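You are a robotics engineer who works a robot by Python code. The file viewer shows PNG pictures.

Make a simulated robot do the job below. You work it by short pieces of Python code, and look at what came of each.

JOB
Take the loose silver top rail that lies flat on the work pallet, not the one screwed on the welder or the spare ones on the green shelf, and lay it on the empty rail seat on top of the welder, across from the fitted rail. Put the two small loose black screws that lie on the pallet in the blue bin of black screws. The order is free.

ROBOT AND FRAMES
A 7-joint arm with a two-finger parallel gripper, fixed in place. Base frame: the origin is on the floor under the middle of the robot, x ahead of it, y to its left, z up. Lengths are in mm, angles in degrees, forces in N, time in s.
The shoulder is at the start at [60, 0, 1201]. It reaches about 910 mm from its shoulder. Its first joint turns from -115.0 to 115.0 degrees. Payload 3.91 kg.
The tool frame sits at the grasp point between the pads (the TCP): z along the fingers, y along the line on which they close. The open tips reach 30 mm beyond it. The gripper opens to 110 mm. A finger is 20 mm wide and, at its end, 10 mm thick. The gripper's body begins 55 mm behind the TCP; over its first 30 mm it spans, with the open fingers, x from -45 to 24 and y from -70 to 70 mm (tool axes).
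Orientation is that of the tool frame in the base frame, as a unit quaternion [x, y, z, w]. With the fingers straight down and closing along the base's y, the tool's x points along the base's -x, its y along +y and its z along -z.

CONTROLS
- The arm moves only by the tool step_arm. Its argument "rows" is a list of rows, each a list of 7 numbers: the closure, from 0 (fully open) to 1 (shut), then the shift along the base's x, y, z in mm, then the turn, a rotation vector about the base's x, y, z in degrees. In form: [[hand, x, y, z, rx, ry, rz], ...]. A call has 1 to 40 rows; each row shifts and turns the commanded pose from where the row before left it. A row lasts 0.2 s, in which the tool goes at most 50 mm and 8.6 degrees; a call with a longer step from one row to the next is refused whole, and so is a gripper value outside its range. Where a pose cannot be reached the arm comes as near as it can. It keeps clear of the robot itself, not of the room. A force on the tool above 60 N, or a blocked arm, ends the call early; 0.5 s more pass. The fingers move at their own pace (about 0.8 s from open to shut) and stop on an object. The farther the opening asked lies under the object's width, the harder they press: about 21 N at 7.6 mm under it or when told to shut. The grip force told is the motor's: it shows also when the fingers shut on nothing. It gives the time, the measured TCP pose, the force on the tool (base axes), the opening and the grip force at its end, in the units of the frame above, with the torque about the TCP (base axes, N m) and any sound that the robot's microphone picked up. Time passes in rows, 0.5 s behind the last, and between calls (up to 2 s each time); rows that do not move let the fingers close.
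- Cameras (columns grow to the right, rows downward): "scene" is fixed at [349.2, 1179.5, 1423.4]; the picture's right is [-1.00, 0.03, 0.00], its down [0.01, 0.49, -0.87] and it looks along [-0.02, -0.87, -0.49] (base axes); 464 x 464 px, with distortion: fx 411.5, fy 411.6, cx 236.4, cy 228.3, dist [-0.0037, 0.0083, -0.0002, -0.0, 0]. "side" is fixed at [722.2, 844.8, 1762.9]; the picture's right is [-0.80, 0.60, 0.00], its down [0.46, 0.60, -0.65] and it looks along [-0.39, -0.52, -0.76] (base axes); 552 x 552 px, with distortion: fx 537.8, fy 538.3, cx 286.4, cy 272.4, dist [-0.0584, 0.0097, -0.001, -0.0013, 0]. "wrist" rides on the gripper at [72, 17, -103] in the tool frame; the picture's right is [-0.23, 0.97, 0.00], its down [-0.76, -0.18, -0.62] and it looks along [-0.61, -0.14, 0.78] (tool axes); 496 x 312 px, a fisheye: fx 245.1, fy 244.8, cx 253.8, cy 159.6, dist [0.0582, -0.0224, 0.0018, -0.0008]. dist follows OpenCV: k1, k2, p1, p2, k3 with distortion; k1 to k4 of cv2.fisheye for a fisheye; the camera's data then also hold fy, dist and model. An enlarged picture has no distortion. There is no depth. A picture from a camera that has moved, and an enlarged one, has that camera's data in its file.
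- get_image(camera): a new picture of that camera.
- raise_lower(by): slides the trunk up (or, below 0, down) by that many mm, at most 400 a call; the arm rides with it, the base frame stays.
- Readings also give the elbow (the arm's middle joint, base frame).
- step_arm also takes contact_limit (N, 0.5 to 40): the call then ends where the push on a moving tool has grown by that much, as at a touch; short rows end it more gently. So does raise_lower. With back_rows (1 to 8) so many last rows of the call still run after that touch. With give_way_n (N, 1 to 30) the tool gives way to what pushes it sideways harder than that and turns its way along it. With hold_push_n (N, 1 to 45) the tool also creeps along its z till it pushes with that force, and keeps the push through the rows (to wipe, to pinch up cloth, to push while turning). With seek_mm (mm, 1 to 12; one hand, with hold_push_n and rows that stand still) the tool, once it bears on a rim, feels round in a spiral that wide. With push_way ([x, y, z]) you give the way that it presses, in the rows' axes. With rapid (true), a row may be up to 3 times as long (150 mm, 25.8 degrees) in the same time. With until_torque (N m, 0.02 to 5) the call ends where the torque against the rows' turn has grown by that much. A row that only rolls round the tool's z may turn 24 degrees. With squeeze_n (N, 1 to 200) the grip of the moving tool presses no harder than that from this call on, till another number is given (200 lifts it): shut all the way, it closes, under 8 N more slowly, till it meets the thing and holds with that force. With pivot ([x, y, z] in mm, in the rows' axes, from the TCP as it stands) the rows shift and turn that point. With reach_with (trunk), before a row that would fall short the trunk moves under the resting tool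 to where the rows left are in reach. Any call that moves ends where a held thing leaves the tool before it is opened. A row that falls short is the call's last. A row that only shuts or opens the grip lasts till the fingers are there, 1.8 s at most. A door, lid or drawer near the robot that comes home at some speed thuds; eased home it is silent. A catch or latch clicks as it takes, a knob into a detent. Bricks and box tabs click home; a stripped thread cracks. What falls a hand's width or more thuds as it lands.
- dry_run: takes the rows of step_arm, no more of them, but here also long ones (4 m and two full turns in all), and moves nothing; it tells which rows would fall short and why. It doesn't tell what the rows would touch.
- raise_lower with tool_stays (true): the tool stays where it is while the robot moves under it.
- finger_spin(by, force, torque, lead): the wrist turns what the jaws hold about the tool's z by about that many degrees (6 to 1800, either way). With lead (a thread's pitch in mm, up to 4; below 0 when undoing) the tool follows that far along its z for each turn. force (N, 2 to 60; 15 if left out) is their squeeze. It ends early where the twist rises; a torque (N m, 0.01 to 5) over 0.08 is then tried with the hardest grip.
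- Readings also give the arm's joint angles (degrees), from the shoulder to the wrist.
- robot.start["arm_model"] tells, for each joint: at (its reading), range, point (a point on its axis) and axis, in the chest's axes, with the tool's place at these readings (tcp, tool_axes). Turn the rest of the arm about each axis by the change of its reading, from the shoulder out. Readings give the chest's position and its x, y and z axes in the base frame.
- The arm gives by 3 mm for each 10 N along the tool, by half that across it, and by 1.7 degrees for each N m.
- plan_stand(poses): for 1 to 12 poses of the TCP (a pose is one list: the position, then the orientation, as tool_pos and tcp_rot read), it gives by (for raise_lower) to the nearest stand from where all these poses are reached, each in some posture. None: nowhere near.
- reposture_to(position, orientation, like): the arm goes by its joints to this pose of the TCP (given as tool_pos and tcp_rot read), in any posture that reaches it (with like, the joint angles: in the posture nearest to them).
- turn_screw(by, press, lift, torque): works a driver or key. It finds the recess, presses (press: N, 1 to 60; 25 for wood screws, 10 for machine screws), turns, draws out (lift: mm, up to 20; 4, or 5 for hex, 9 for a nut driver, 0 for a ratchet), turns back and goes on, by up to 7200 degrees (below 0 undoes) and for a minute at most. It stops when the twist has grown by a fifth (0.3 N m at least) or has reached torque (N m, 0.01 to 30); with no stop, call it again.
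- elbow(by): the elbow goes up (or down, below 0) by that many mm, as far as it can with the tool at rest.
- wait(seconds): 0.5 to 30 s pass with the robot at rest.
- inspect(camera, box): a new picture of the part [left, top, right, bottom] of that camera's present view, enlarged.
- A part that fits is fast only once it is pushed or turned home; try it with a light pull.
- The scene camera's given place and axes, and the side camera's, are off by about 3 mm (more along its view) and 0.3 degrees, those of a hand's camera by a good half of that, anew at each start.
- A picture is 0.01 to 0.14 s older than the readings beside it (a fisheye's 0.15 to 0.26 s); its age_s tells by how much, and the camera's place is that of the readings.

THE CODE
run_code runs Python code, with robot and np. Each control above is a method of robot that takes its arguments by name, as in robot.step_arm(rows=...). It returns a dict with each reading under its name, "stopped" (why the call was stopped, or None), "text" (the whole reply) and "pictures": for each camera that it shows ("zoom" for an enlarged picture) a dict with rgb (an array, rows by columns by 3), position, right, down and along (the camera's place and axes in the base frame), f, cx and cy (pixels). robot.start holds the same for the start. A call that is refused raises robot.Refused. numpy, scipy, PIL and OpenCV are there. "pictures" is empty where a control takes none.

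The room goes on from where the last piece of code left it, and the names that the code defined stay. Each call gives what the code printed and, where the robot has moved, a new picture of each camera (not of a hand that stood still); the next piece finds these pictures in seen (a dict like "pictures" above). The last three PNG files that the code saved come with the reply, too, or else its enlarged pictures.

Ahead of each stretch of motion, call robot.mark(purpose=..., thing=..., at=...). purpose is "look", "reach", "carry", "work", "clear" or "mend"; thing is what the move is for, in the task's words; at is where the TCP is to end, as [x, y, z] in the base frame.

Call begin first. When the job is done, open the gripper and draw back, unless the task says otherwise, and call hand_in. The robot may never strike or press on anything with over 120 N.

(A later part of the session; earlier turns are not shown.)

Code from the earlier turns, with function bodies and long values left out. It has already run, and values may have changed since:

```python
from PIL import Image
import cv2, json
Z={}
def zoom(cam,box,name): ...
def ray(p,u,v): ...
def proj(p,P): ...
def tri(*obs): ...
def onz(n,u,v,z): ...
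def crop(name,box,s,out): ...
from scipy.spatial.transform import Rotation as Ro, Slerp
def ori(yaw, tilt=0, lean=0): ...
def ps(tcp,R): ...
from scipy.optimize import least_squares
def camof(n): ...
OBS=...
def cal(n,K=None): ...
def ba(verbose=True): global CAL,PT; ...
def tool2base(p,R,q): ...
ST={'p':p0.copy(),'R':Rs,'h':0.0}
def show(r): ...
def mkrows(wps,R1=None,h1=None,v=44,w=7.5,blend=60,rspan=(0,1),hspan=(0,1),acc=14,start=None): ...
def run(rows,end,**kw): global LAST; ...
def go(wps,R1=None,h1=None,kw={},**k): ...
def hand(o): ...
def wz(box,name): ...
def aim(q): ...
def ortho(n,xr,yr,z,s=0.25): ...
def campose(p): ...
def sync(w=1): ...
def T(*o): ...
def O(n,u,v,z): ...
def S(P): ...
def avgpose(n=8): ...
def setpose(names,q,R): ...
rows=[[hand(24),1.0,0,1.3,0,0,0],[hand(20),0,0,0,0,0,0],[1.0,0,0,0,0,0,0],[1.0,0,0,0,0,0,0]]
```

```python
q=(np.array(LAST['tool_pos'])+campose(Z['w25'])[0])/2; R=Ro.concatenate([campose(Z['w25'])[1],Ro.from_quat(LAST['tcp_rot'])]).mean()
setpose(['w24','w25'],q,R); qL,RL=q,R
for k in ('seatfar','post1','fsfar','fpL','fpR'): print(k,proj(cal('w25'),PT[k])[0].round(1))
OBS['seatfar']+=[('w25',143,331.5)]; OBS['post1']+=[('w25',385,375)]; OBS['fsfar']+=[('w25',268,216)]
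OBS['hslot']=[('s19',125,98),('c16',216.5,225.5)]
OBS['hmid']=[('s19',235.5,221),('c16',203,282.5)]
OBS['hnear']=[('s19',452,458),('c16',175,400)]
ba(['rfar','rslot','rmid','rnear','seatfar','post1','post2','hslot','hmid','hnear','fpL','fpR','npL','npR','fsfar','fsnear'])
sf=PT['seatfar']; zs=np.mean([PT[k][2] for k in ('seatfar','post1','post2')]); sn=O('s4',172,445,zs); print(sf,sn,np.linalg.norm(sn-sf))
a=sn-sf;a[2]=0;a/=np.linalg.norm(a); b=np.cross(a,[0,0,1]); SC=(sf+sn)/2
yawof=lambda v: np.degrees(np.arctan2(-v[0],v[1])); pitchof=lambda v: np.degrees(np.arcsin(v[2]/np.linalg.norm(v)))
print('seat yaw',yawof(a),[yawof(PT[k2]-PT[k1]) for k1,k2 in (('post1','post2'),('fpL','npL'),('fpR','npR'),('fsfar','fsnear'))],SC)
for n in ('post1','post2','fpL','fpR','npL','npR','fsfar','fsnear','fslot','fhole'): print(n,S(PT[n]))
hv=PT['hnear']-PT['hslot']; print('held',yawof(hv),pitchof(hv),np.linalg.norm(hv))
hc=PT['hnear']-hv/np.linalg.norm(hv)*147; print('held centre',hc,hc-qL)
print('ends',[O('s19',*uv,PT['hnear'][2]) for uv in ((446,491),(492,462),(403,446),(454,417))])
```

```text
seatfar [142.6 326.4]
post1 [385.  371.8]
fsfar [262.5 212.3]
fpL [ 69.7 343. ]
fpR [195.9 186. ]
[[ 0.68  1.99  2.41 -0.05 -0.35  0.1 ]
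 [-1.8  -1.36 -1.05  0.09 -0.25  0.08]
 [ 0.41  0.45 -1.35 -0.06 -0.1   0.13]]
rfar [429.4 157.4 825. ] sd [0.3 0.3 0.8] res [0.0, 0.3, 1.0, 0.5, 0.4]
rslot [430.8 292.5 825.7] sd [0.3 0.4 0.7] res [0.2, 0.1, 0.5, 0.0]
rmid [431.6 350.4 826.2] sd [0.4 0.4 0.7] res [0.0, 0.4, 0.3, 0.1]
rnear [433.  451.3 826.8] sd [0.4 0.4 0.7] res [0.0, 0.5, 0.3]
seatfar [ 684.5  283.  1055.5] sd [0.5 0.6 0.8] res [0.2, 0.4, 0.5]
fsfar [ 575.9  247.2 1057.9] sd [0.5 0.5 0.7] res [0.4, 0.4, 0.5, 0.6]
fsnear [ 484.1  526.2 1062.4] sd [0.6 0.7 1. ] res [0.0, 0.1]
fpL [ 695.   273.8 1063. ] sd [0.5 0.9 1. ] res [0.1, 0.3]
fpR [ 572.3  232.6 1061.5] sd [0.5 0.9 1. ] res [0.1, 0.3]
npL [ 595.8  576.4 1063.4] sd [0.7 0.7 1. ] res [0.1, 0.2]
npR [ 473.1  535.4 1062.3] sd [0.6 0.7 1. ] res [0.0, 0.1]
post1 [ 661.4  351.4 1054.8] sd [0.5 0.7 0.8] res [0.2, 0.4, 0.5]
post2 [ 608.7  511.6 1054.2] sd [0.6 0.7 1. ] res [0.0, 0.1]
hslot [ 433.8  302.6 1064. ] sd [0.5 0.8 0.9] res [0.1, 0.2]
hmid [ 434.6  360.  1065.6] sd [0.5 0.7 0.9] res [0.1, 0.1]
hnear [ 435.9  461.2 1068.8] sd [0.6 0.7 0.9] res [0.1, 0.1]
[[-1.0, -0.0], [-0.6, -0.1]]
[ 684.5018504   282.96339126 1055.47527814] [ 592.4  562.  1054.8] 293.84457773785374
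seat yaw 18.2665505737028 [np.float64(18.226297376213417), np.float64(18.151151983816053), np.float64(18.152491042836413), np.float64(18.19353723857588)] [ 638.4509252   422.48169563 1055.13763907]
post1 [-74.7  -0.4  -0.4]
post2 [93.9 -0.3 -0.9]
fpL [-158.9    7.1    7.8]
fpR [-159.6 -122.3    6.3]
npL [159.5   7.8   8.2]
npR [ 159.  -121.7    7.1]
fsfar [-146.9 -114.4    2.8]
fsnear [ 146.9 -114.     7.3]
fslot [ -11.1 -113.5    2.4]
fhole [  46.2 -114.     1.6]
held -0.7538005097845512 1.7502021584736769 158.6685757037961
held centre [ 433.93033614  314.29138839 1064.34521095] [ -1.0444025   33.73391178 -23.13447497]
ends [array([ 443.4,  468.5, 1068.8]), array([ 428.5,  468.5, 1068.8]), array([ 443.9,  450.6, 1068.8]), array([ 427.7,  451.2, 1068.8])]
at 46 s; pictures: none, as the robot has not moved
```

```python
def ortho2(n,o,ax,ar,br,s=0.08,grid=True):
    ax=ax/np.linalg.norm(ax); bx=np.cross(ax,[0,0,1]); bx/=np.linalg.norm(bx)
    B,A=np.meshgrid(np.arange(*br,s),np.arange(*ar,s),indexing='ij')
    P=o+A.reshape(-1,1)*ax+B.reshape(-1,1)*bx; uv=proj(cal(n),P).astype(np.float32)
    im=cv2.remap(Z[n]['rgb'],uv[:,0].reshape(A.shape),uv[:,1].reshape(A.shape),cv2.INTER_CUBIC)
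    if grid:
        for x in range(int(np.ceil(ar[0]/5))*5,int(ar[1]),5):
            for y in range(int(np.ceil(br[0]/5))*5,int(br[1]),5):
                cv2.circle(im,(int(round((x-ar[0])/s)),int(round((y-br[0])/s))),3 if x==0 and y==0 else 1,(255,0,0),-1)
    return im
rv_=PT['rnear']-PT['rfar']
ims=[ortho2('s3',sf,a,(-18,18),(-12,12)),ortho2('s4',sn,a,(-18,18),(-12,12)),
     ortho2('s2',PT['rfar'],rv_,(-18,18),(-12,12)),ortho2('s19',PT['hnear'],hv,(-18,18),(-12,12)),
     ortho2('s3',PT['post1'],a,(-18,18),(-12,12)),ortho2('s5',PT['post2'],a,(-18,18),(-12,12))]
Image.fromarray(np.vstack([np.hstack(ims[i:i+2]) for i in (0,2,4)])).save('o1.png')
crop('s3',(340,30,480,170),5,'k3')
crop('c16',(135,360,235,430),8,'k4')
```

```text
at 46 s; pictures: o1.png, k3.png, k4.png
```

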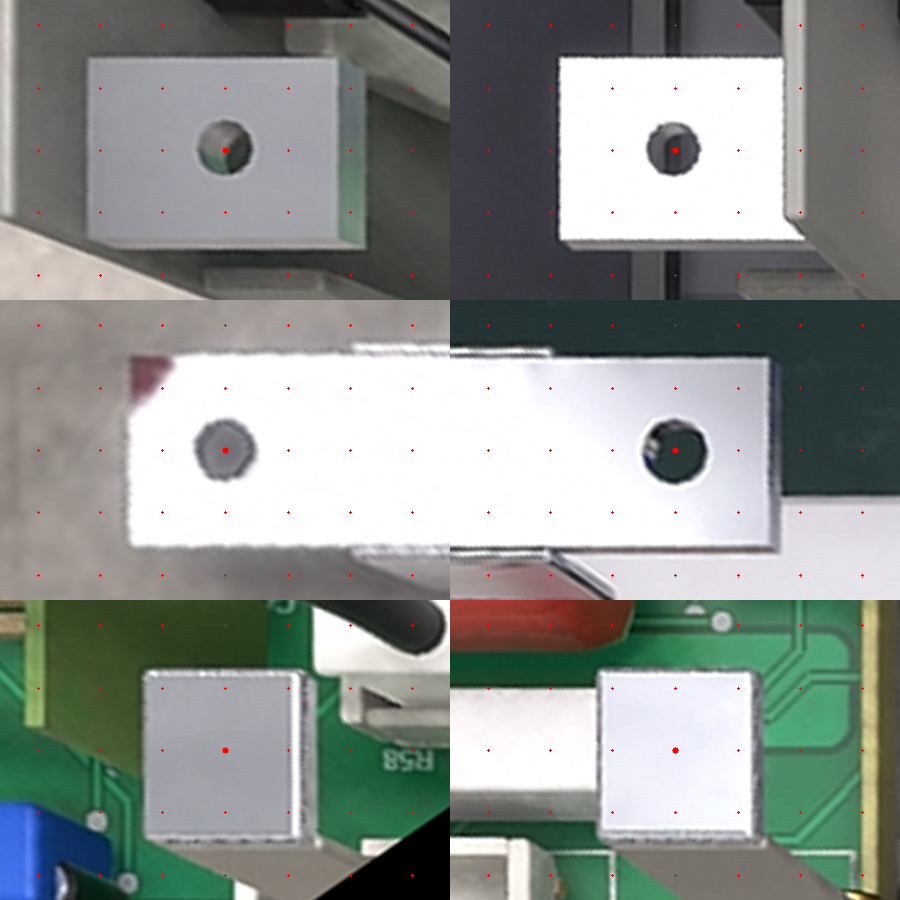

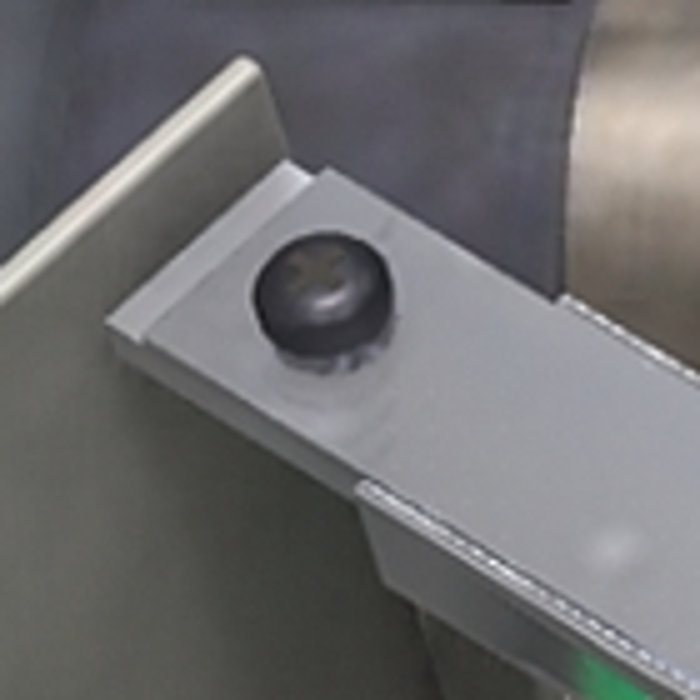

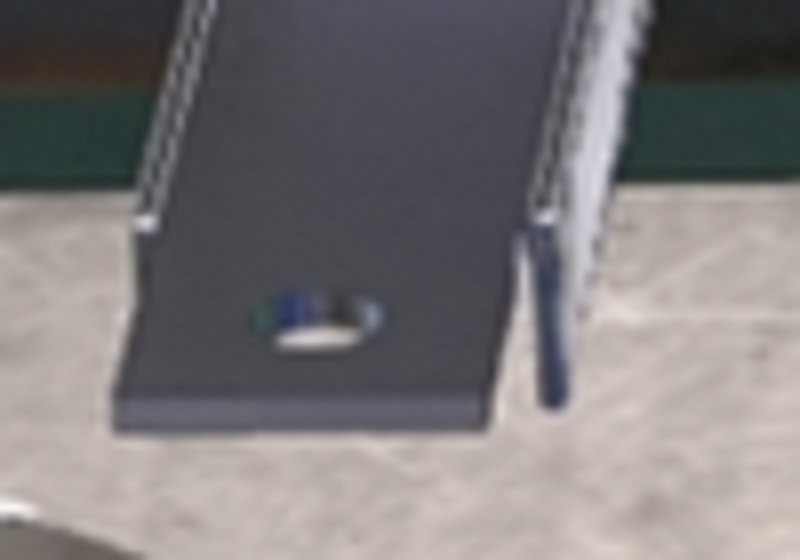

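```python
SYAW=18.23; SPITCH=-0.1
a=np.array([-np.sin(np.radians(SYAW)),np.cos(np.radians(SYAW)),0]); b=np.cross(a,[0,0,1])
SC=(sf+sn)/2-0.2*b-0.1*a; SC[2]=1054.9
def railR(y,p): return Ro.from_euler('z',y,degrees=True)*Ro.from_euler('x',p,degrees=True)
dR=railR(SYAW,SPITCH)*railR(yawof(hv),pitchof(hv)).inv()
TCPf=SC+[0,0,1.5]-dR.apply(hc-qL); print(TCPf)
ST['p']=qL.copy()
robot.mark(purpose='carry',thing='silver top rail, to the empty rail seat on the welder',at=[float(x) for x in TCPf])
r=go([[455,292,1122],TCPf+[-22,-12,38],TCPf+[0,0,18]],dR*ST['R'],blend=[30,30],rspan=(0.08,0.9),v=30,acc=5)
r=robot.wait(seconds=1.5); LAST=r; show(r)
q,R=avgpose(2)
zoom('side',[190,365,282,457],'s20')
zoom('scene',[60,170,137,247],'c17')
wz([150,0,310,160],'w26')
```

```text
[ 650.01435035  391.49088694 1080.61102624]
{'stopped': None, 'time_s': 49.8, 'tool_pos': [651.3, 391.0, 1095.2], 'tcp_rot': [0.793, -0.574, -0.164, -0.117], 'ft_force': [0.3, 0.4, -2.3], 'wrist_torque': [-0.02, 0.0, 0.02], 'opening': 16.9, 'gripper_force': 20.9, 'joint angles': [-15.3, 76.2, 60.1, 30.1, -35.6, 79.3, -69.5], 'elbow': [421.3, 133.6, 1276.5], 'chest position': [1.0, 1.6, 1200.2]}
cmd [ 650.   391.5 1098.6] err [ 1.3 -0.5 -3.4] [ 0.05  0.18 -0.13]
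{'stopped': None, 'time_s': 51.3, 'tool_pos': [651.2, 389.8, 1097.4], 'tcp_rot': [0.792, -0.576, -0.163, -0.118], 'ft_force': [-0.2, -0.1, -1.1], 'wrist_torque': [-0.03, -0.01, -0.04], 'opening': 16.9, 'gripper_force': 20.7, 'joint angles': [-15.2, 76.0, 60.0, 30.3, -35.5, 79.3, -69.5], 'elbow': [420.9, 129.3, 1278.0], 'chest position': [0.3, 0.4, 1200.3]}
mean force: [-0.12, 0.1, -0.75]
avg 1 [ 651.4  389.  1095.8] sd [0. 0. 0.] [ 0.17  0.12 -0.06]
s20 (552, 552, 3) {'position': array([ 722.2,  844.8, 1762.9]), 'right': array([-0.797,  0.604,  0.   ]), 'down': array([ 0.4581,  0.6045, -0.6517]), 'along': array([-0.3936, -0.5194, -0.7585]), 'f': 3175.4, 'cx': 575.6, 'cy': -547.5, 'age_s': 0.122}
c17 (464, 464, 3) {'position': array([ 349.2, 1179.5, 1423.4]), 'right': array([-0.9996,  0.0269,  0.    ]), 'down': array([ 0.0133,  0.4932, -0.8698]), 'along': array([-0.0234, -0.8695, -0.4934]), 'f': 2478.6, 'cx': 1062.8, 'cy': 351.1, 'age_s': 0.111}
w26 (496, 496, 3) {'position': array([ 669. ,  282. , 1162.2]), 'right': array([-0.9903, -0.1051,  0.0907]), 'down': array([0.0285, 0.4856, 0.8737]), 'along': array([-0.1359,  0.8678, -0.4779]), 'f': 624.3, 'cx': 325.6, 'cy': 494.9, 'age_s': 0.191}
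at 51 s; pictures: scene, wrist, side, s20.png, c17.png, w26.png
```

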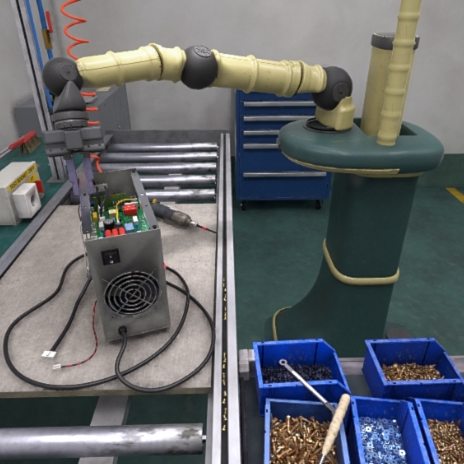

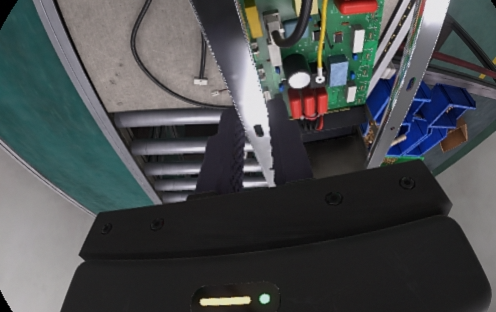

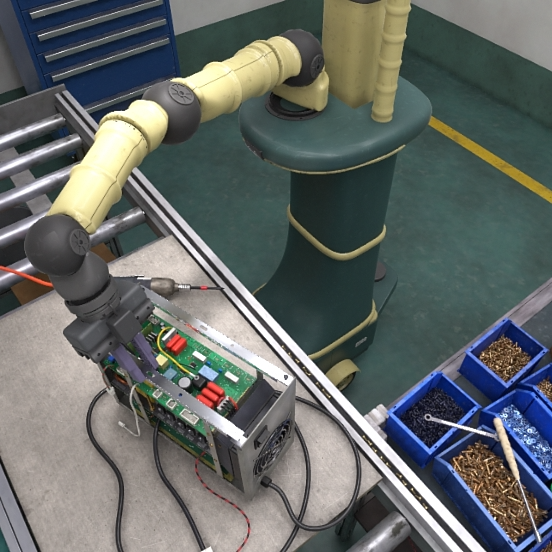

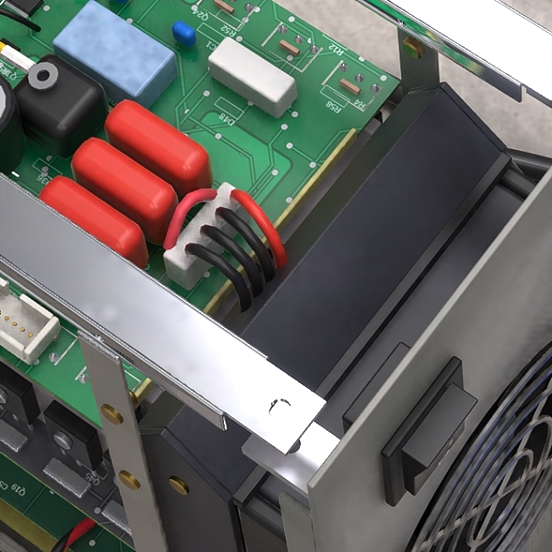

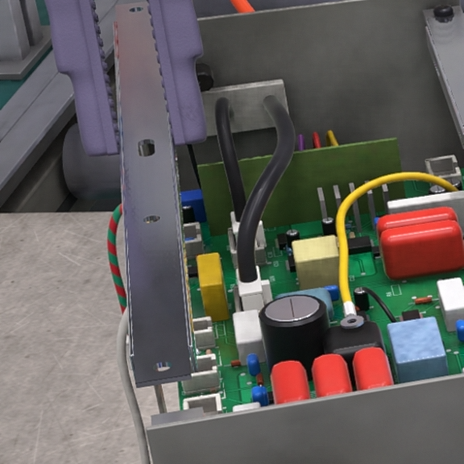

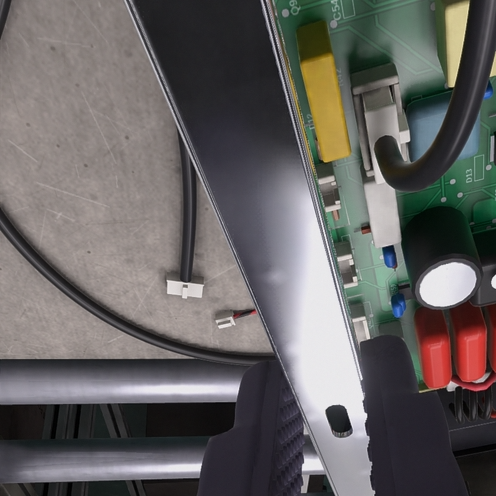

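```python
HOLES={'far':-147.0,'slot':-11.7,'mid':46.0,'near':147.0}
def railpts(x,pts):
    # x: along, across, height over seated, yaw err, pitch err, roll
    R=railR(SYAW+x[3],SPITCH+x[4])*Ro.from_euler('y',x[5] if len(x)>5 else 0,degrees=True)
    pts=np.atleast_2d(pts); return SC+x[0]*a+x[1]*b+[0,0,1.5+x[2]]+R.apply(pts[:,[1,0,2]])
def shots(tag):
    for cam,box,n in (('scene',[55,164,132,241],'C'),('side',[130,345,222,437],'A'),('side',[190,375,282,467],'B')):
        Z[n+tag]=robot.inspect(camera=cam,box=box)['pictures']['zoom']
FEATS=[('C','far'),('C','slot'),('C','mid'),('C','near'),('A','slot'),('A','mid'),('B','near')]
def sheet(tag,x,out):
    tiles=[];cen={}
    for c,k in FEATS+[('B','end')]:
        n=c+tag; p=cal(n); al=HOLES.get(k,147); u=np.round(proj(p,railpts(x,[al,0,0]))[0]).astype(int); cen[c,k]=u
        s=6 if k!='end' else 2.4
        M=np.array([[s,0,150-s*u[0]],[0,s,150-s*u[1]]],float)
        im=cv2.warpAffine(Z[n]['rgb'],M,(300,300),flags=cv2.INTER_CUBIC)
        pts=[[al,0,0]]+[[e,w,0] for e in (-154.5,154.5) for w in (-7.5,7.5)]+[[e,w,h] for e in (-137,137) for w in (-8.4,8.4) for h in (0,-9)]+([[al,w,0] for w in (-8.4,8.4)] if abs(al)<100 else [])
        for q in proj(p,railpts(x,np.array(pts,float))):
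            q=M@[q[0],q[1],1]; cv2.circle(im,(int(round(q[0])),int(round(q[1]))),2,(255,0,0),-1)
        cv2.putText(im,c+' '+k,(4,14),0,.5,(255,255,0),1); tiles.append(im)
    Image.fromarray(np.vstack([np.hstack(tiles[:4]),np.hstack(tiles[4:])])).save(out+'.png'); return cen
def fitrail(obs,x0=(0,0,16,0,0)):
    f=lambda x: np.concatenate([proj(cal(n),railpts(x,np.array(P,float)))[0]-[u,v] for n,P,u,v in obs])
    s=least_squares(f,np.array(x0,float)); print('fit',s.x.round(2),'sd',(0.7*np.sqrt(np.diag(np.linalg.inv(s.jac.T@s.jac)))).round(2),'res',s.fun.round(1)); return s.x
x=fitrail([('c17',(-147,0,0),135,9),('c17',(-11.7,0,0),146.5,147.5),('c17',(46,0,0),152,219),('c17',(147,0,0),163.5,367),('s20',(147,0,0),280,407),('s20',(154.5,-7.5,0),326,400),('s20',(154.5,7.5,0),285,452)])
shots('1'); cen=sheet('1',x,'f1')
wz([200,60,310,170],'w27')
```

```text
fit [-1.1   0.47 18.04 -0.07  0.18] sd [0.13 0.11 0.15 0.05 0.07] res [ 0.1 -0.2 -0.2  0.3  0.   0.   0.4 -0.4 -0.4  0.6  0.1 -0.4  0.2  0.1]
w27 (496, 496, 3) {'position': array([ 669. ,  282. , 1162.2]), 'right': array([-0.9903, -0.1051,  0.0907]), 'down': array([0.0285, 0.4856, 0.8737]), 'along': array([-0.1359,  0.8678, -0.4779]), 'f': 1038.9, 'cx': 242.2, 'cy': 450.7, 'age_s': 0.191}
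at 51 s; pictures: f1.png, w27.png
```

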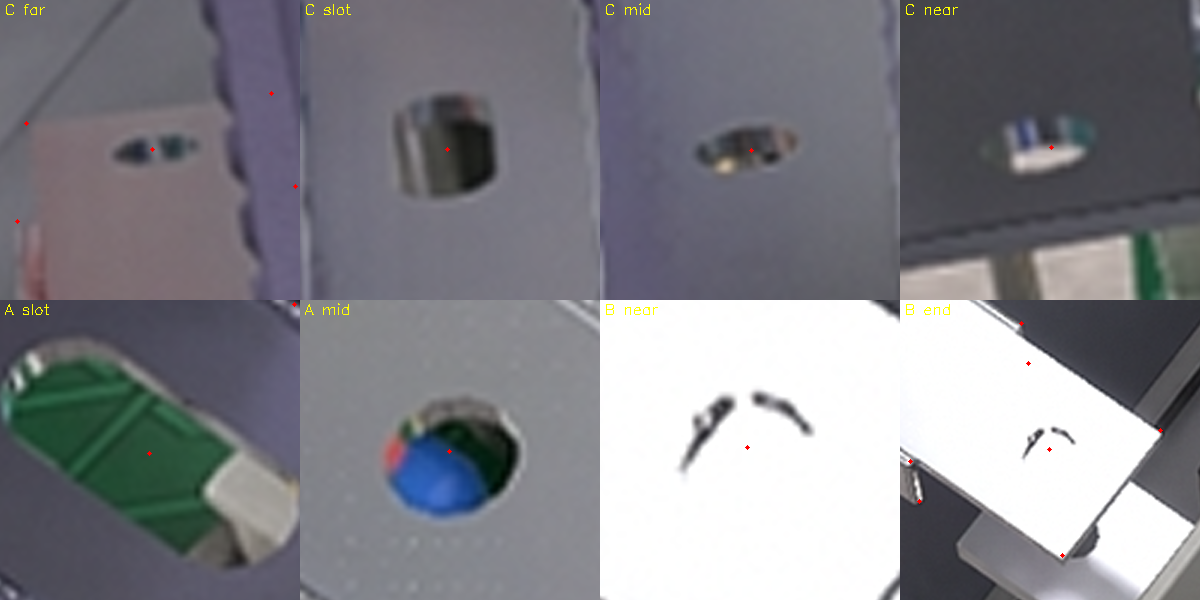

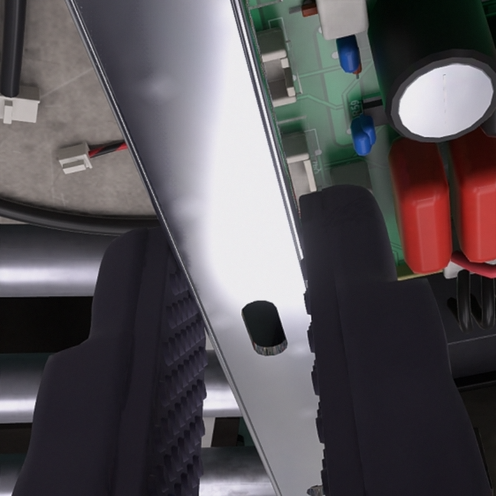

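```python
def tilesheet(items,out,s=6):
    tiles=[]
    for n,c,pts in items:
        p=cal(n); u=np.round(proj(p,c)[0]); M=np.array([[s,0,200-s*u[0]],[0,s,200-s*u[1]]],float)
        im=cv2.warpAffine(Z[n]['rgb'],M,(400,400),flags=cv2.INTER_CUBIC)
        for q in proj(p,pts):
            q=M@[q[0],q[1],1]; cv2.circle(im,(int(round(q[0])),int(round(q[1]))),2,(255,0,0),-1)
        cv2.putText(im,n+str(u),(4,14),0,.5,(255,255,0),1); tiles.append(im)
    k=len(tiles)//2
    Image.fromarray(np.vstack([np.hstack(tiles[:k]),np.hstack(tiles[k:])])).save(out+'.png')
x0=[0,0,-1.5,0,0]
sp=[[s*147,0,0] for s in (-1,1)]+[[s*e,w,0] for s in (-1,1) for e in (138,158) for w in (-7.25,7.25)]+[[c+e,w,0] for c in (-74.6,94) for e in (-6.3,6.3) for w in (-6.5,6.5)]
SP=railpts(x0,np.array(sp,float)); cc=lambda al: railpts(x0,np.array([al,0,0.]))
tilesheet([('c9',cc(-147),SP),('c9',cc(-74.6),SP),('c10',cc(94),SP),('c10',cc(140),SP),('s3',cc(-147),SP),('s3',cc(-74.6),SP),('s5',cc(94),SP),('s4',cc(147),SP)],'f2',s=4)
```

```text
at 51 s; pictures: f2.png
```

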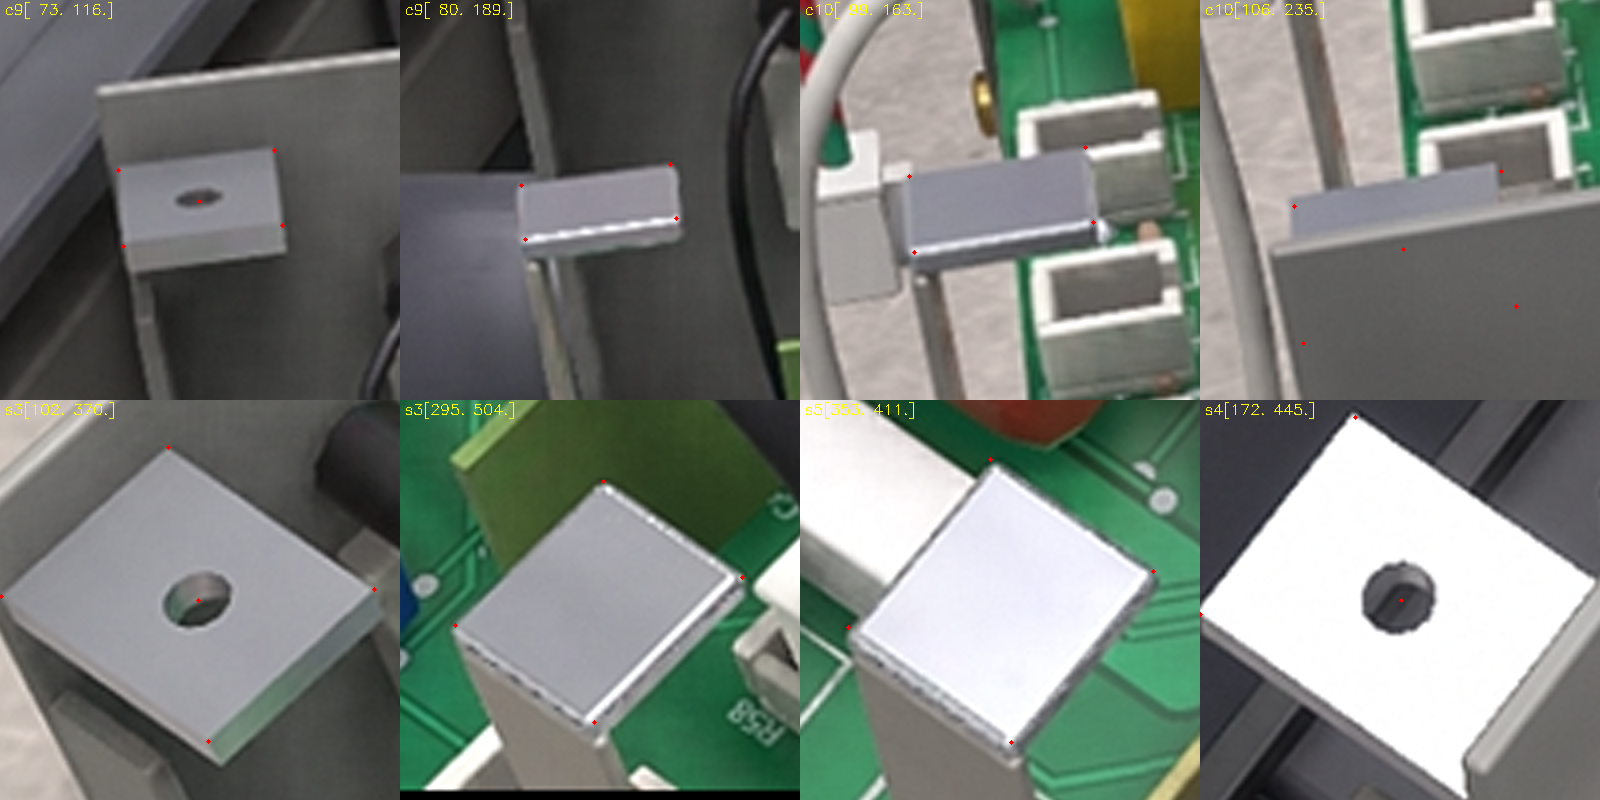

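```python
def nudge(al,ac,dz,n,dyaw=0,dp=0,h=1.0,still=2,**kw):
    dv=al*a+ac*b+np.array([0,0,dz]); rv=dyaw*np.array([0,0,1.])+dp*b
    rows=[[h]+list(map(float,dv/n))+list(map(float,rv/n)) for i in range(n)]+[[h,0,0,0,0,0,0]]*still
    return run(rows,{'p':ST['p']+dv,'R':Ro.from_rotvec(rv,degrees=True)*ST['R'],'h':h},**kw)
def track(tag0,x0,tag1,xg):
    obs=[]
    for c,P,w in [('C',(-147,0,0),(9,5)),('C',(-11.7,0,0),(12,12)),('C',(46,0,0),(11,7)),('C',(147,0,0),(13,8)),('A',(-11.7,0,0),(26,20)),('A',(46,0,0),(15,14)),('B',(154.5,-7.5,0),(10,10)),('B',(137,8.4,-4),(9,12))]:
        g=lambda n: (lambda im: np.sqrt(np.minimum(np.hypot(cv2.Sobel(im,cv2.CV_32F,1,0),cv2.Sobel(im,cv2.CV_32F,0,1)).max(2),200)))(cv2.GaussianBlur(Z[n]['rgb'].astype(np.float32),(0,0),.8))
        u0=proj(cal(c+tag0),railpts(x0,np.array(P,float)))[0]; u1=proj(cal(c+tag1),railpts(xg,np.array(P,float)))[0]
        t=cv2.getRectSubPix(g(c+tag0),(2*w[0]+1,2*w[1]+1),tuple(map(float,u0))); m=11
        s=cv2.getRectSubPix(g(c+tag1),(2*(w[0]+m)+1,2*(w[1]+m)+1),tuple(map(float,u1)))
        r=cv2.matchTemplate(s,t,cv2.TM_CCOEFF_NORMED); R_=cv2.resize(r,None,fx=10,fy=10,interpolation=cv2.INTER_CUBIC)
        j,i=np.unravel_index(R_.argmax(),R_.shape); du=(np.array([i,j])+.5)/10-.5-m
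        print(c,P,du.round(1),round(float(r.max()),2))
        if r.max()>0.6: obs.append((c+tag1,P,*(u1+du)))
    return fitrail(obs,xg)
x1=x.copy()
ST['p']=np.array([651.3,389.4,1096.6])
r=nudge(1.1,-0.25,-7.5,3,dyaw=0.04,dp=-0.06,still=3,contact_limit=4)
shots('2'); x2=track('1',x1,'2',x1+[1.1,-.25,-7.5,0,0]); sheet('2',x2,'f3')
```

```text
{'stopped': None, 'time_s': 53.6, 'tool_pos': [650.9, 388.7, 1088.2], 'tcp_rot': [0.794, -0.573, -0.163, -0.117], 'ft_force': [-0.4, -0.4, -1.8], 'wrist_torque': [0.0, -0.01, 0.05], 'opening': 16.9, 'gripper_force': 21.0, 'joint angles': [-14.9, 76.4, 59.7, 31.1, -35.5, 78.3, -69.6], 'elbow': [420.9, 128.9, 1276.6], 'chest position': [0.2, 0.1, 1200.3]}
mean force: [-0.32, 0.07, -0.97]
cmd [ 650.7  390.4 1089.1] err [ 0.2 -1.7 -0.9] [ 0.05  0.07 -0.03]
C (-147, 0, 0) [-1.2  1.6] 0.91
C (-11.7, 0, 0) [-0.3  1.6] 0.85
C (46, 0, 0) [0.2 1.4] 0.91
C (147, 0, 0) [0.8 1.8] 0.92
A (-11.7, 0, 0) [-1.3  1.7] 0.58
A (46, 0, 0) [-0.6  1.2] 0.96
B (154.5, -7.5, 0) [-1.2  0.2] 0.77
B (137, 8.4, -4) [-0.4  0.3] 0.92
fit [-0.33  0.43  9.82  0.04  0.16] sd [0.13 0.1  0.15 0.05 0.07] res [ 0.1 -0.1 -0.   0.1 -0.1  0.2  0.  -0.1 -0.3 -0.1  0.4  0.  -0.1  0.1]
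at 54 s; pictures: scene, wrist, side, f3.png
```

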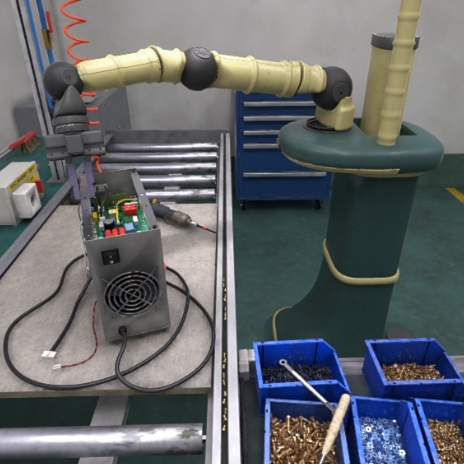

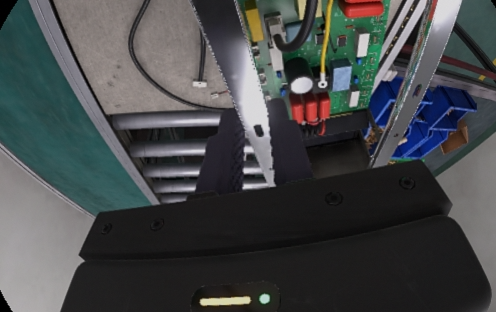

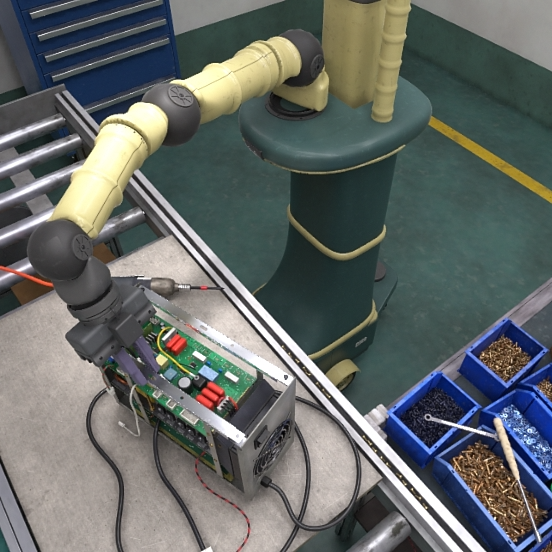

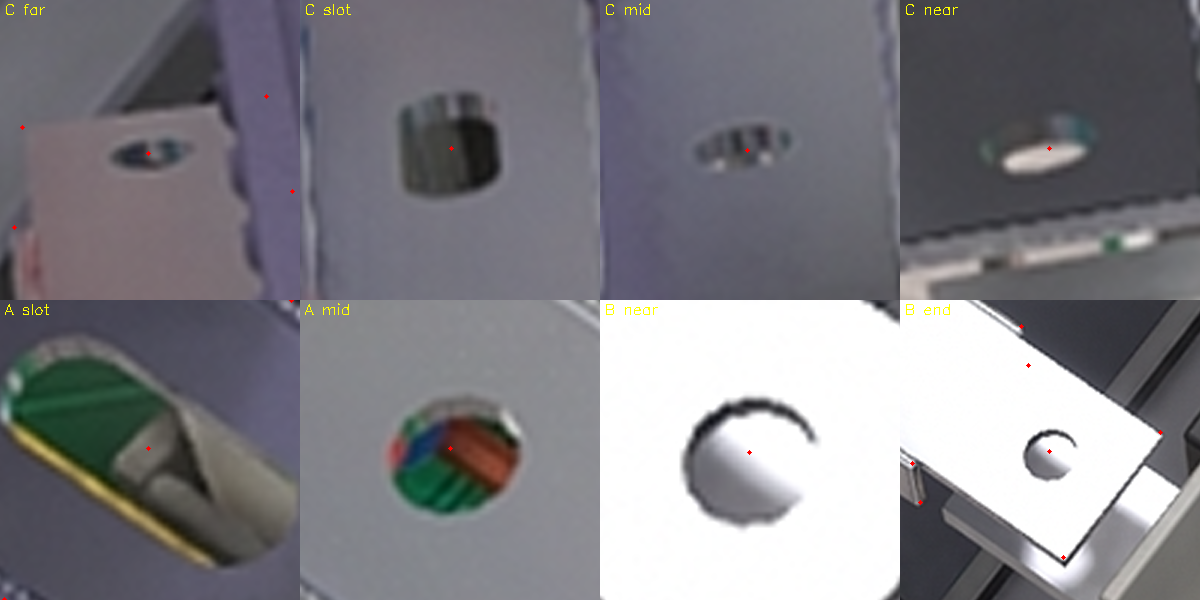

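```python
r=nudge(0.15,-0.45,-11.0,8,still=3,contact_limit=3)
shots('3'); x3=track('2',x2,'3',np.array([0,0.2,max(0,9.8-(1088.4-r['tool_pos'][2])),0,0.1])); sheet('3',x3,'f4')
Image.fromarray(Z['B3']['rgb']).save('B3.png'); Image.fromarray(Z['C3']['rgb']).save('C3.png')
```

```text
{'stopped': "stopped in row 4: the force on the tool changed by as much as was asked; the commanded pose now lies on the row's line, as far along as the tool got", 'time_s': 54.9, 'tool_pos': [649.5, 390.2, 1086.1], 'tcp_rot': [0.794, -0.573, -0.163, -0.117], 'ft_force': [0.2, 0.2, -1.3], 'wrist_torque': [0.02, -0.03, -0.01], 'opening': 16.9, 'gripper_force': 21.1, 'joint angles': [-14.9, 76.6, 59.6, 31.2, -35.4, 78.1, -69.7], 'elbow': [421.3, 130.0, 1274.1], 'chest position': [0.2, 0.2, 1200.3]}
cmd [ 649.5  390.2 1086.1] err [0. 0. 0.] [0. 0. 0.]
C (-147, 0, 0) [-0.4 -0.3] 0.93
C (-11.7, 0, 0) [ 0.2 -0.4] 0.93
C (46, 0, 0) [ 0.2 -0.6] 0.89
C (147, 0, 0) [ 0.8 -0.8] 0.99
A (-11.7, 0, 0) [-1.3 -1.8] 0.87
A (46, 0, 0) [-0.8 -2.2] 0.97
B (154.5, -7.5, 0) [-1.3 -2.7] 0.91
B (137, 8.4, -4) [-0.8 -2.7] 0.92
fit [-0.58  0.06  7.48  0.08  0.1 ] sd [0.12 0.08 0.15 0.04 0.07] res [ 0.2 -0.1  0.2 -0.2  0.4 -0.3  0.4 -0.3  0.   0.4 -0.5  0.4  0.3  0.1
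 -0.2  0.2]
at 55 s; pictures: scene, wrist, side, f4.png, B3.png, C3.png
```

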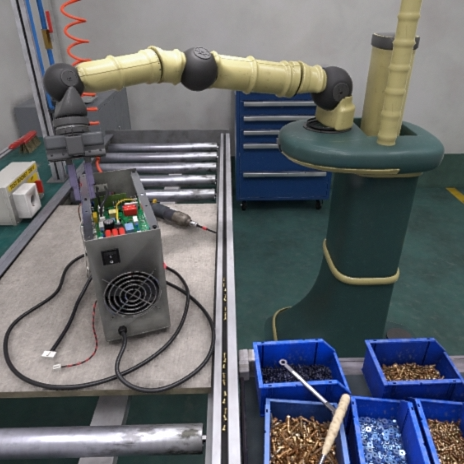

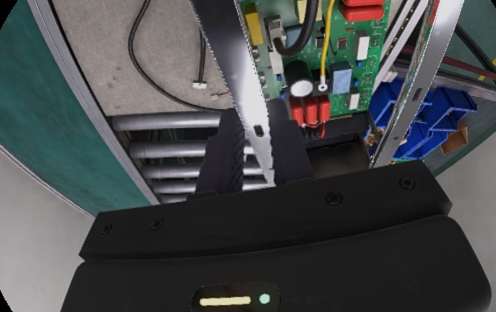

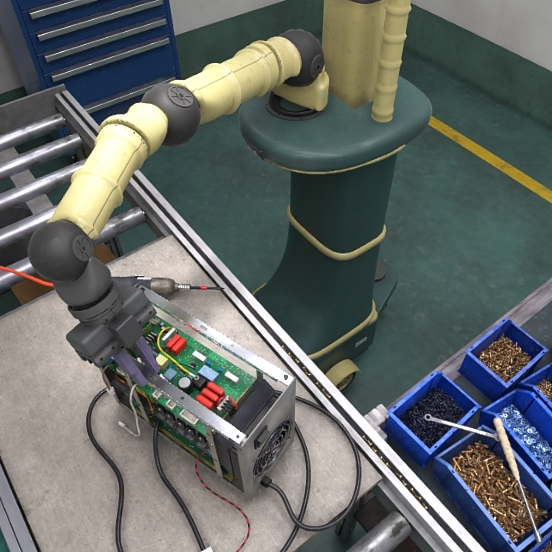

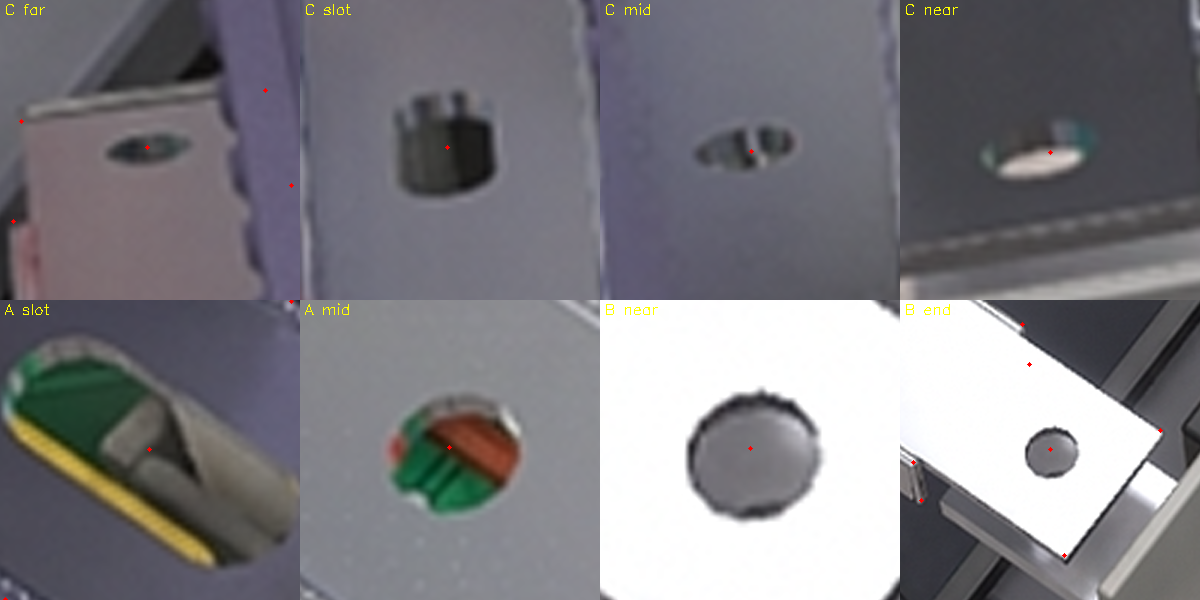

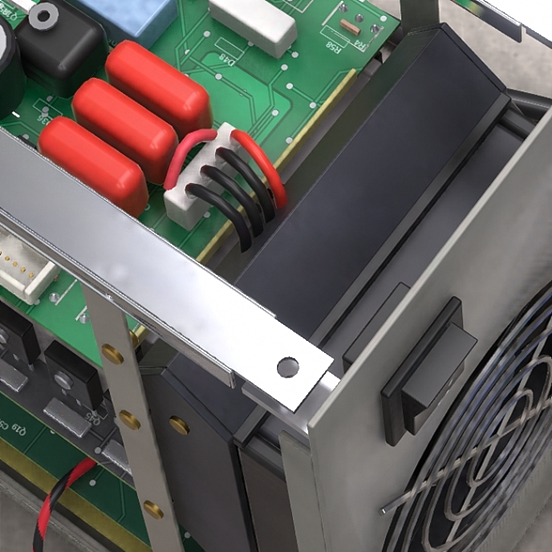

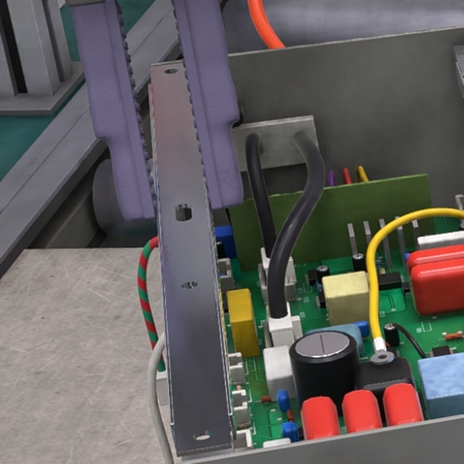

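```python
Ts=[]
for i in range(3):
    r=robot.wait(seconds=0.7); Ts.append(r['wrist_torque']); show(r)
LAST=r; print(np.mean(Ts,0))
wz([200,0,283,83],'w28')
zoom('side',[85,335,177,427],'s21')
shots('4'); x4=track('3',x3,'4',x3)
fl=np.array([[e,w,h] for e in (80,88,100,108,137,-68,-81,-137) for w in (-8.4,8.4) for h in (0,-9)],float)
FP=np.vstack([railpts(x4,fl),SP])
tilesheet([('B4',cc(94)+7*b,FP),('B4',cc(140)+7*b,FP),('C4',cc(140),FP),('C4',cc(-140),FP)],'f5',s=4)
```

```text
{'stopped': None, 'time_s': 55.6, 'tool_pos': [649.4, 390.4, 1086.1], 'tcp_rot': [0.794, -0.573, -0.163, -0.117], 'ft_force': [0.5, 0.0, -1.6], 'wrist_torque': [-0.01, -0.05, -0.01], 'opening': 16.9, 'gripper_force': 21.1, 'joint angles': [-14.9, 76.6, 59.6, 31.2, -35.4, 78.1, -69.7], 'elbow': [421.3, 130.0, 1274.1], 'chest position': [0.1, 0.4, 1200.3]}
mean force: [-0.13, 0.09, -1.09]
{'stopped': None, 'time_s': 56.3, 'tool_pos': [649.4, 390.4, 1086.1], 'tcp_rot': [0.794, -0.573, -0.163, -0.117], 'ft_force': [0.1, -0.5, -1.1], 'wrist_torque': [-0.03, -0.02, -0.02], 'opening': 16.9, 'gripper_force': 21.1, 'joint angles': [-14.9, 76.6, 59.6, 31.2, -35.4, 78.1, -69.7], 'elbow': [421.3, 130.0, 1274.1], 'chest position': [0.2, 0.4, 1200.3]}
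mean force: [-0.12, -0.05, -1.01]
{'stopped': None, 'time_s': 57.0, 'tool_pos': [649.4, 390.4, 1086.1], 'tcp_rot': [0.794, -0.573, -0.163, -0.117], 'ft_force': [-0.3, 0.1, -1.1], 'wrist_torque': [-0.05, 0.0, 0.02], 'opening': 16.9, 'gripper_force': 20.8, 'joint angles': [-14.9, 76.6, 59.6, 31.2, -35.4, 78.1, -69.7], 'elbow': [421.3, 130.0, 1274.1], 'chest position': [0.2, 0.4, 1200.3]}
mean force: [0.15, -0.28, -1.05]
[-0.03       -0.02333333 -0.00333333]
w28 (496, 496, 3) {'position': array([ 668.4,  282.7, 1152.6]), 'right': array([-0.9902, -0.1076,  0.0894]), 'down': array([0.026 , 0.4866, 0.8733]), 'along': array([-0.1375,  0.867 , -0.479 ]), 'f': 1142.9, 'cx': 315.2, 'cy': 863.4, 'age_s': 0.198}
s21 (552, 552, 3) {'position': array([ 722.2,  844.8, 1762.9]), 'right': array([-0.797,  0.604,  0.   ]), 'down': array([ 0.4581,  0.6045, -0.6517]), 'along': array([-0.3936, -0.5194, -0.7585]), 'f': 3155.1, 'cx': 1195.4, 'cy': -367.3, 'age_s': 0.096}
C (-147, 0, 0) [-0.4  0.2] 0.96
C (-11.7, 0, 0) [-0.7 -0.1] 0.98
C (46, 0, 0) [-0.8 -0.1] 0.93
C (147, 0, 0) [-1.2 -0.2] 0.99
A (-11.7, 0, 0) [-0.6  0.3] 0.95
A (46, 0, 0) [-1.2  0.3] 0.98
B (154.5, -7.5, 0) [-1.2  0.6] 0.93
B (137, 8.4, -4) [-1.4  0.7] 0.96
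fit [-0.71  0.27  7.46  0.05  0.13] sd [0.12 0.08 0.15 0.04 0.07] res [ 0.2 -0.   0.   0.  -0.  -0.   0.  -0.  -0.4  0.   0.2  0.1 -0.1  0.1
  0.2 -0.1]
at 57 s; pictures: scene, wrist, side, w28.png, s21.png, f5.png
```

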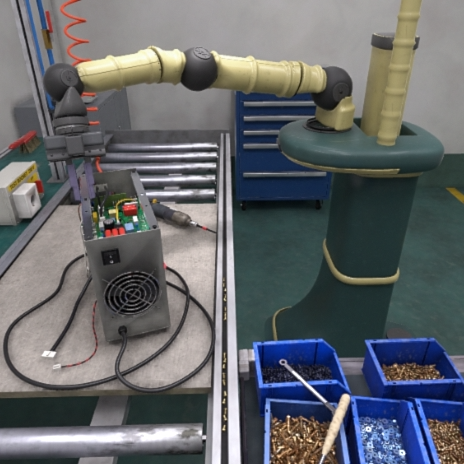

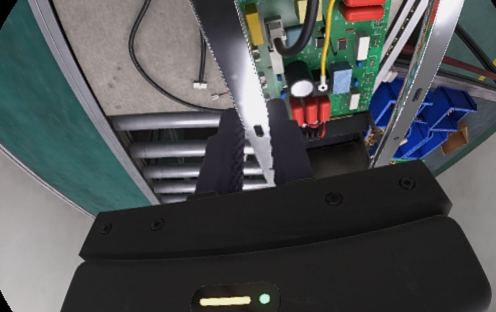

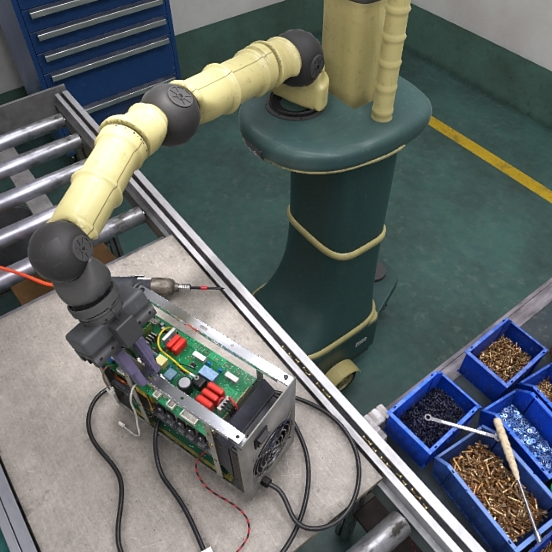

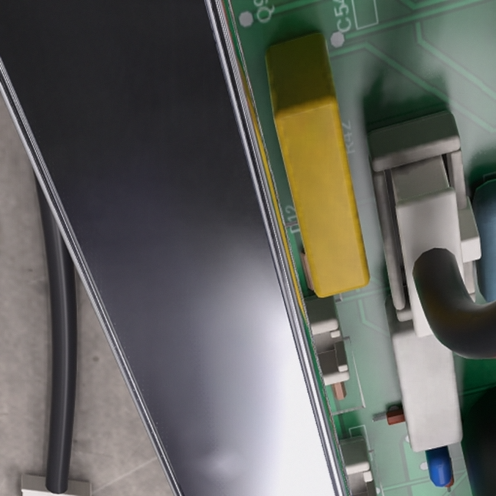

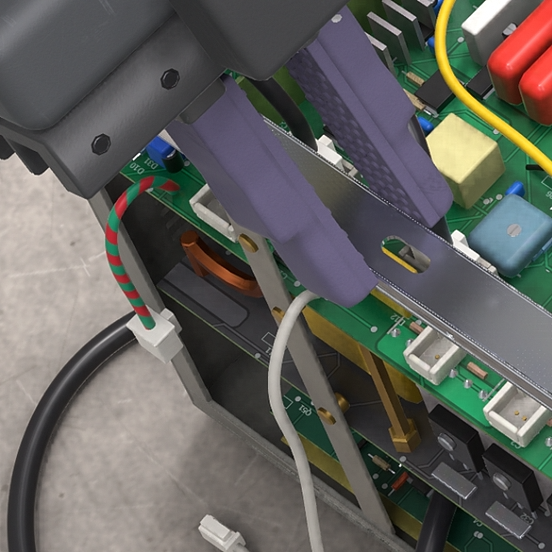

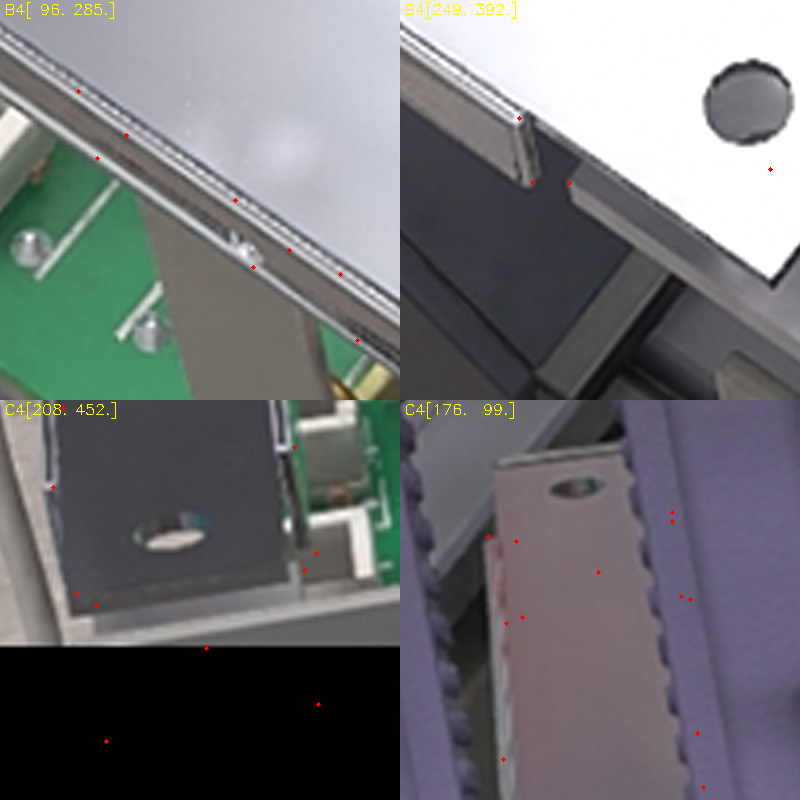

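```python
def off(n,x,P,du): return (n,P,*(proj(cal(n),railpts(x,np.array(P,float)))[0]+du))
x3b=fitrail([off('C3',x3,(-147,0,0),(.3,0)),off('C3',x3,(-11.7,0,0),(-.2,-.5)),off('C3',x3,(46,0,0),(-.8,-.8)),off('C3',x3,(147,0,0),(-2,-.3)),off('A3',x3,(-11.7,0,0),(.2,.5)),off('A3',x3,(46,0,0),(1,1.2)),off('B3',x3,(147,0,0),(.7,1.3)),off('B3',x3,(154.5,-7.5,0),(.8,1.2)),off('B3',x3,(154.5,7.5,0),(.4,1.6))],x3)
xs=fitrail([off('c9',x0,(-147,0,0),(0,-.6)),off('c10',x0,(138,7.25,0),(-1,-1.5)),off('c10',x0,(138,-7.25,0),(-1,-1.7)),off('s3',x0,(-147,0,0),(-.25,0)),off('s4',x0,(147,0,0),(-.5,-.5))],x0)
xp=fitrail([off('c9',x0,(-74.6,0,0),(.4,.5)),off('c10',x0,(94,0,0),(-.4,.4)),off('s3',x0,(-74.6,0,0),(.4,1)),off('s5',x0,(94,0,0),(.5,1.5))],x0)
x4b=track('3',x3b,'4',x3b); x2b=track('3',x3b,'2',x2)
sheet('4',x4b,'f6')
```

```text
fit [-0.08  0.2   7.88 -0.01  0.17] sd [0.11 0.08 0.15 0.04 0.06] res [-0.1 -0.1 -0.3  0.1 -0.1  0.3  0.4 -0.3  0.6  0.1 -0.3 -0.4 -0.1  0.1
 -0.2  0.3  0.1 -0.1]
fit [ 0.04  0.11 -1.09 -0.02  0.09] sd [0.18 0.09 0.19 0.04 0.05] res [-0.2  0.2  0.  -0.1  0.   0.1  0.  -0.2  0.   0.1]
fit [ 0.26  0.1  -1.59 -0.05  0.02] sd [0.19 0.1  0.22 0.07 0.1 ] res [-0.4  0.1 -0.1  0.2  0.3 -0.1 -0.1 -0.3]
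C (-147, 0, 0) [-0.6  0.2] 0.96
C (-11.7, 0, 0) [-0.7 -0.1] 0.97
C (46, 0, 0) [-0.8 -0.1] 0.93
C (147, 0, 0) [-1.2 -0.2] 0.99
A (-11.7, 0, 0) [-0.6  0.4] 0.96
A (46, 0, 0) [-1.2  0.3] 0.98
B (154.5, -7.5, 0) [-1.1  0.6] 0.92
B (137, 8.4, -4) [-1.3  0.7] 0.95
fit [-0.19  0.41  7.87 -0.04  0.19] sd [0.12 0.08 0.15 0.04 0.06] res [ 0.2 -0.  -0.   0.  -0.1 -0.   0.1 -0.1 -0.4 -0.   0.2  0.1 -0.1  0.1
  0.2 -0.1]
C (-147, 0, 0) [ 0.4 -0.2] 0.95
C (-11.7, 0, 0) [-0.3 -0.6] 0.93
C (46, 0, 0) [-0.6 -0.7] 0.91
C (147, 0, 0) [-1.4 -0.8] 0.99
A (-11.7, 0, 0) [1.3 1.3] 0.88
A (46, 0, 0) [0.3 1.2] 0.97
B (154.5, -7.5, 0) [0.7 1.6] 0.91
B (137, 8.4, -4) [0.3 1.6] 0.9
fit [ 0.2   0.57 10.21 -0.06  0.23] sd [0.12 0.08 0.15 0.04 0.06] res [-0.2  0.2 -0.1  0.3 -0.3  0.2 -0.3  0.1 -0.4 -0.7  0.4 -0.3  0.   0.1
  0.2 -0. ]
at 57 s; pictures: f6.png
```

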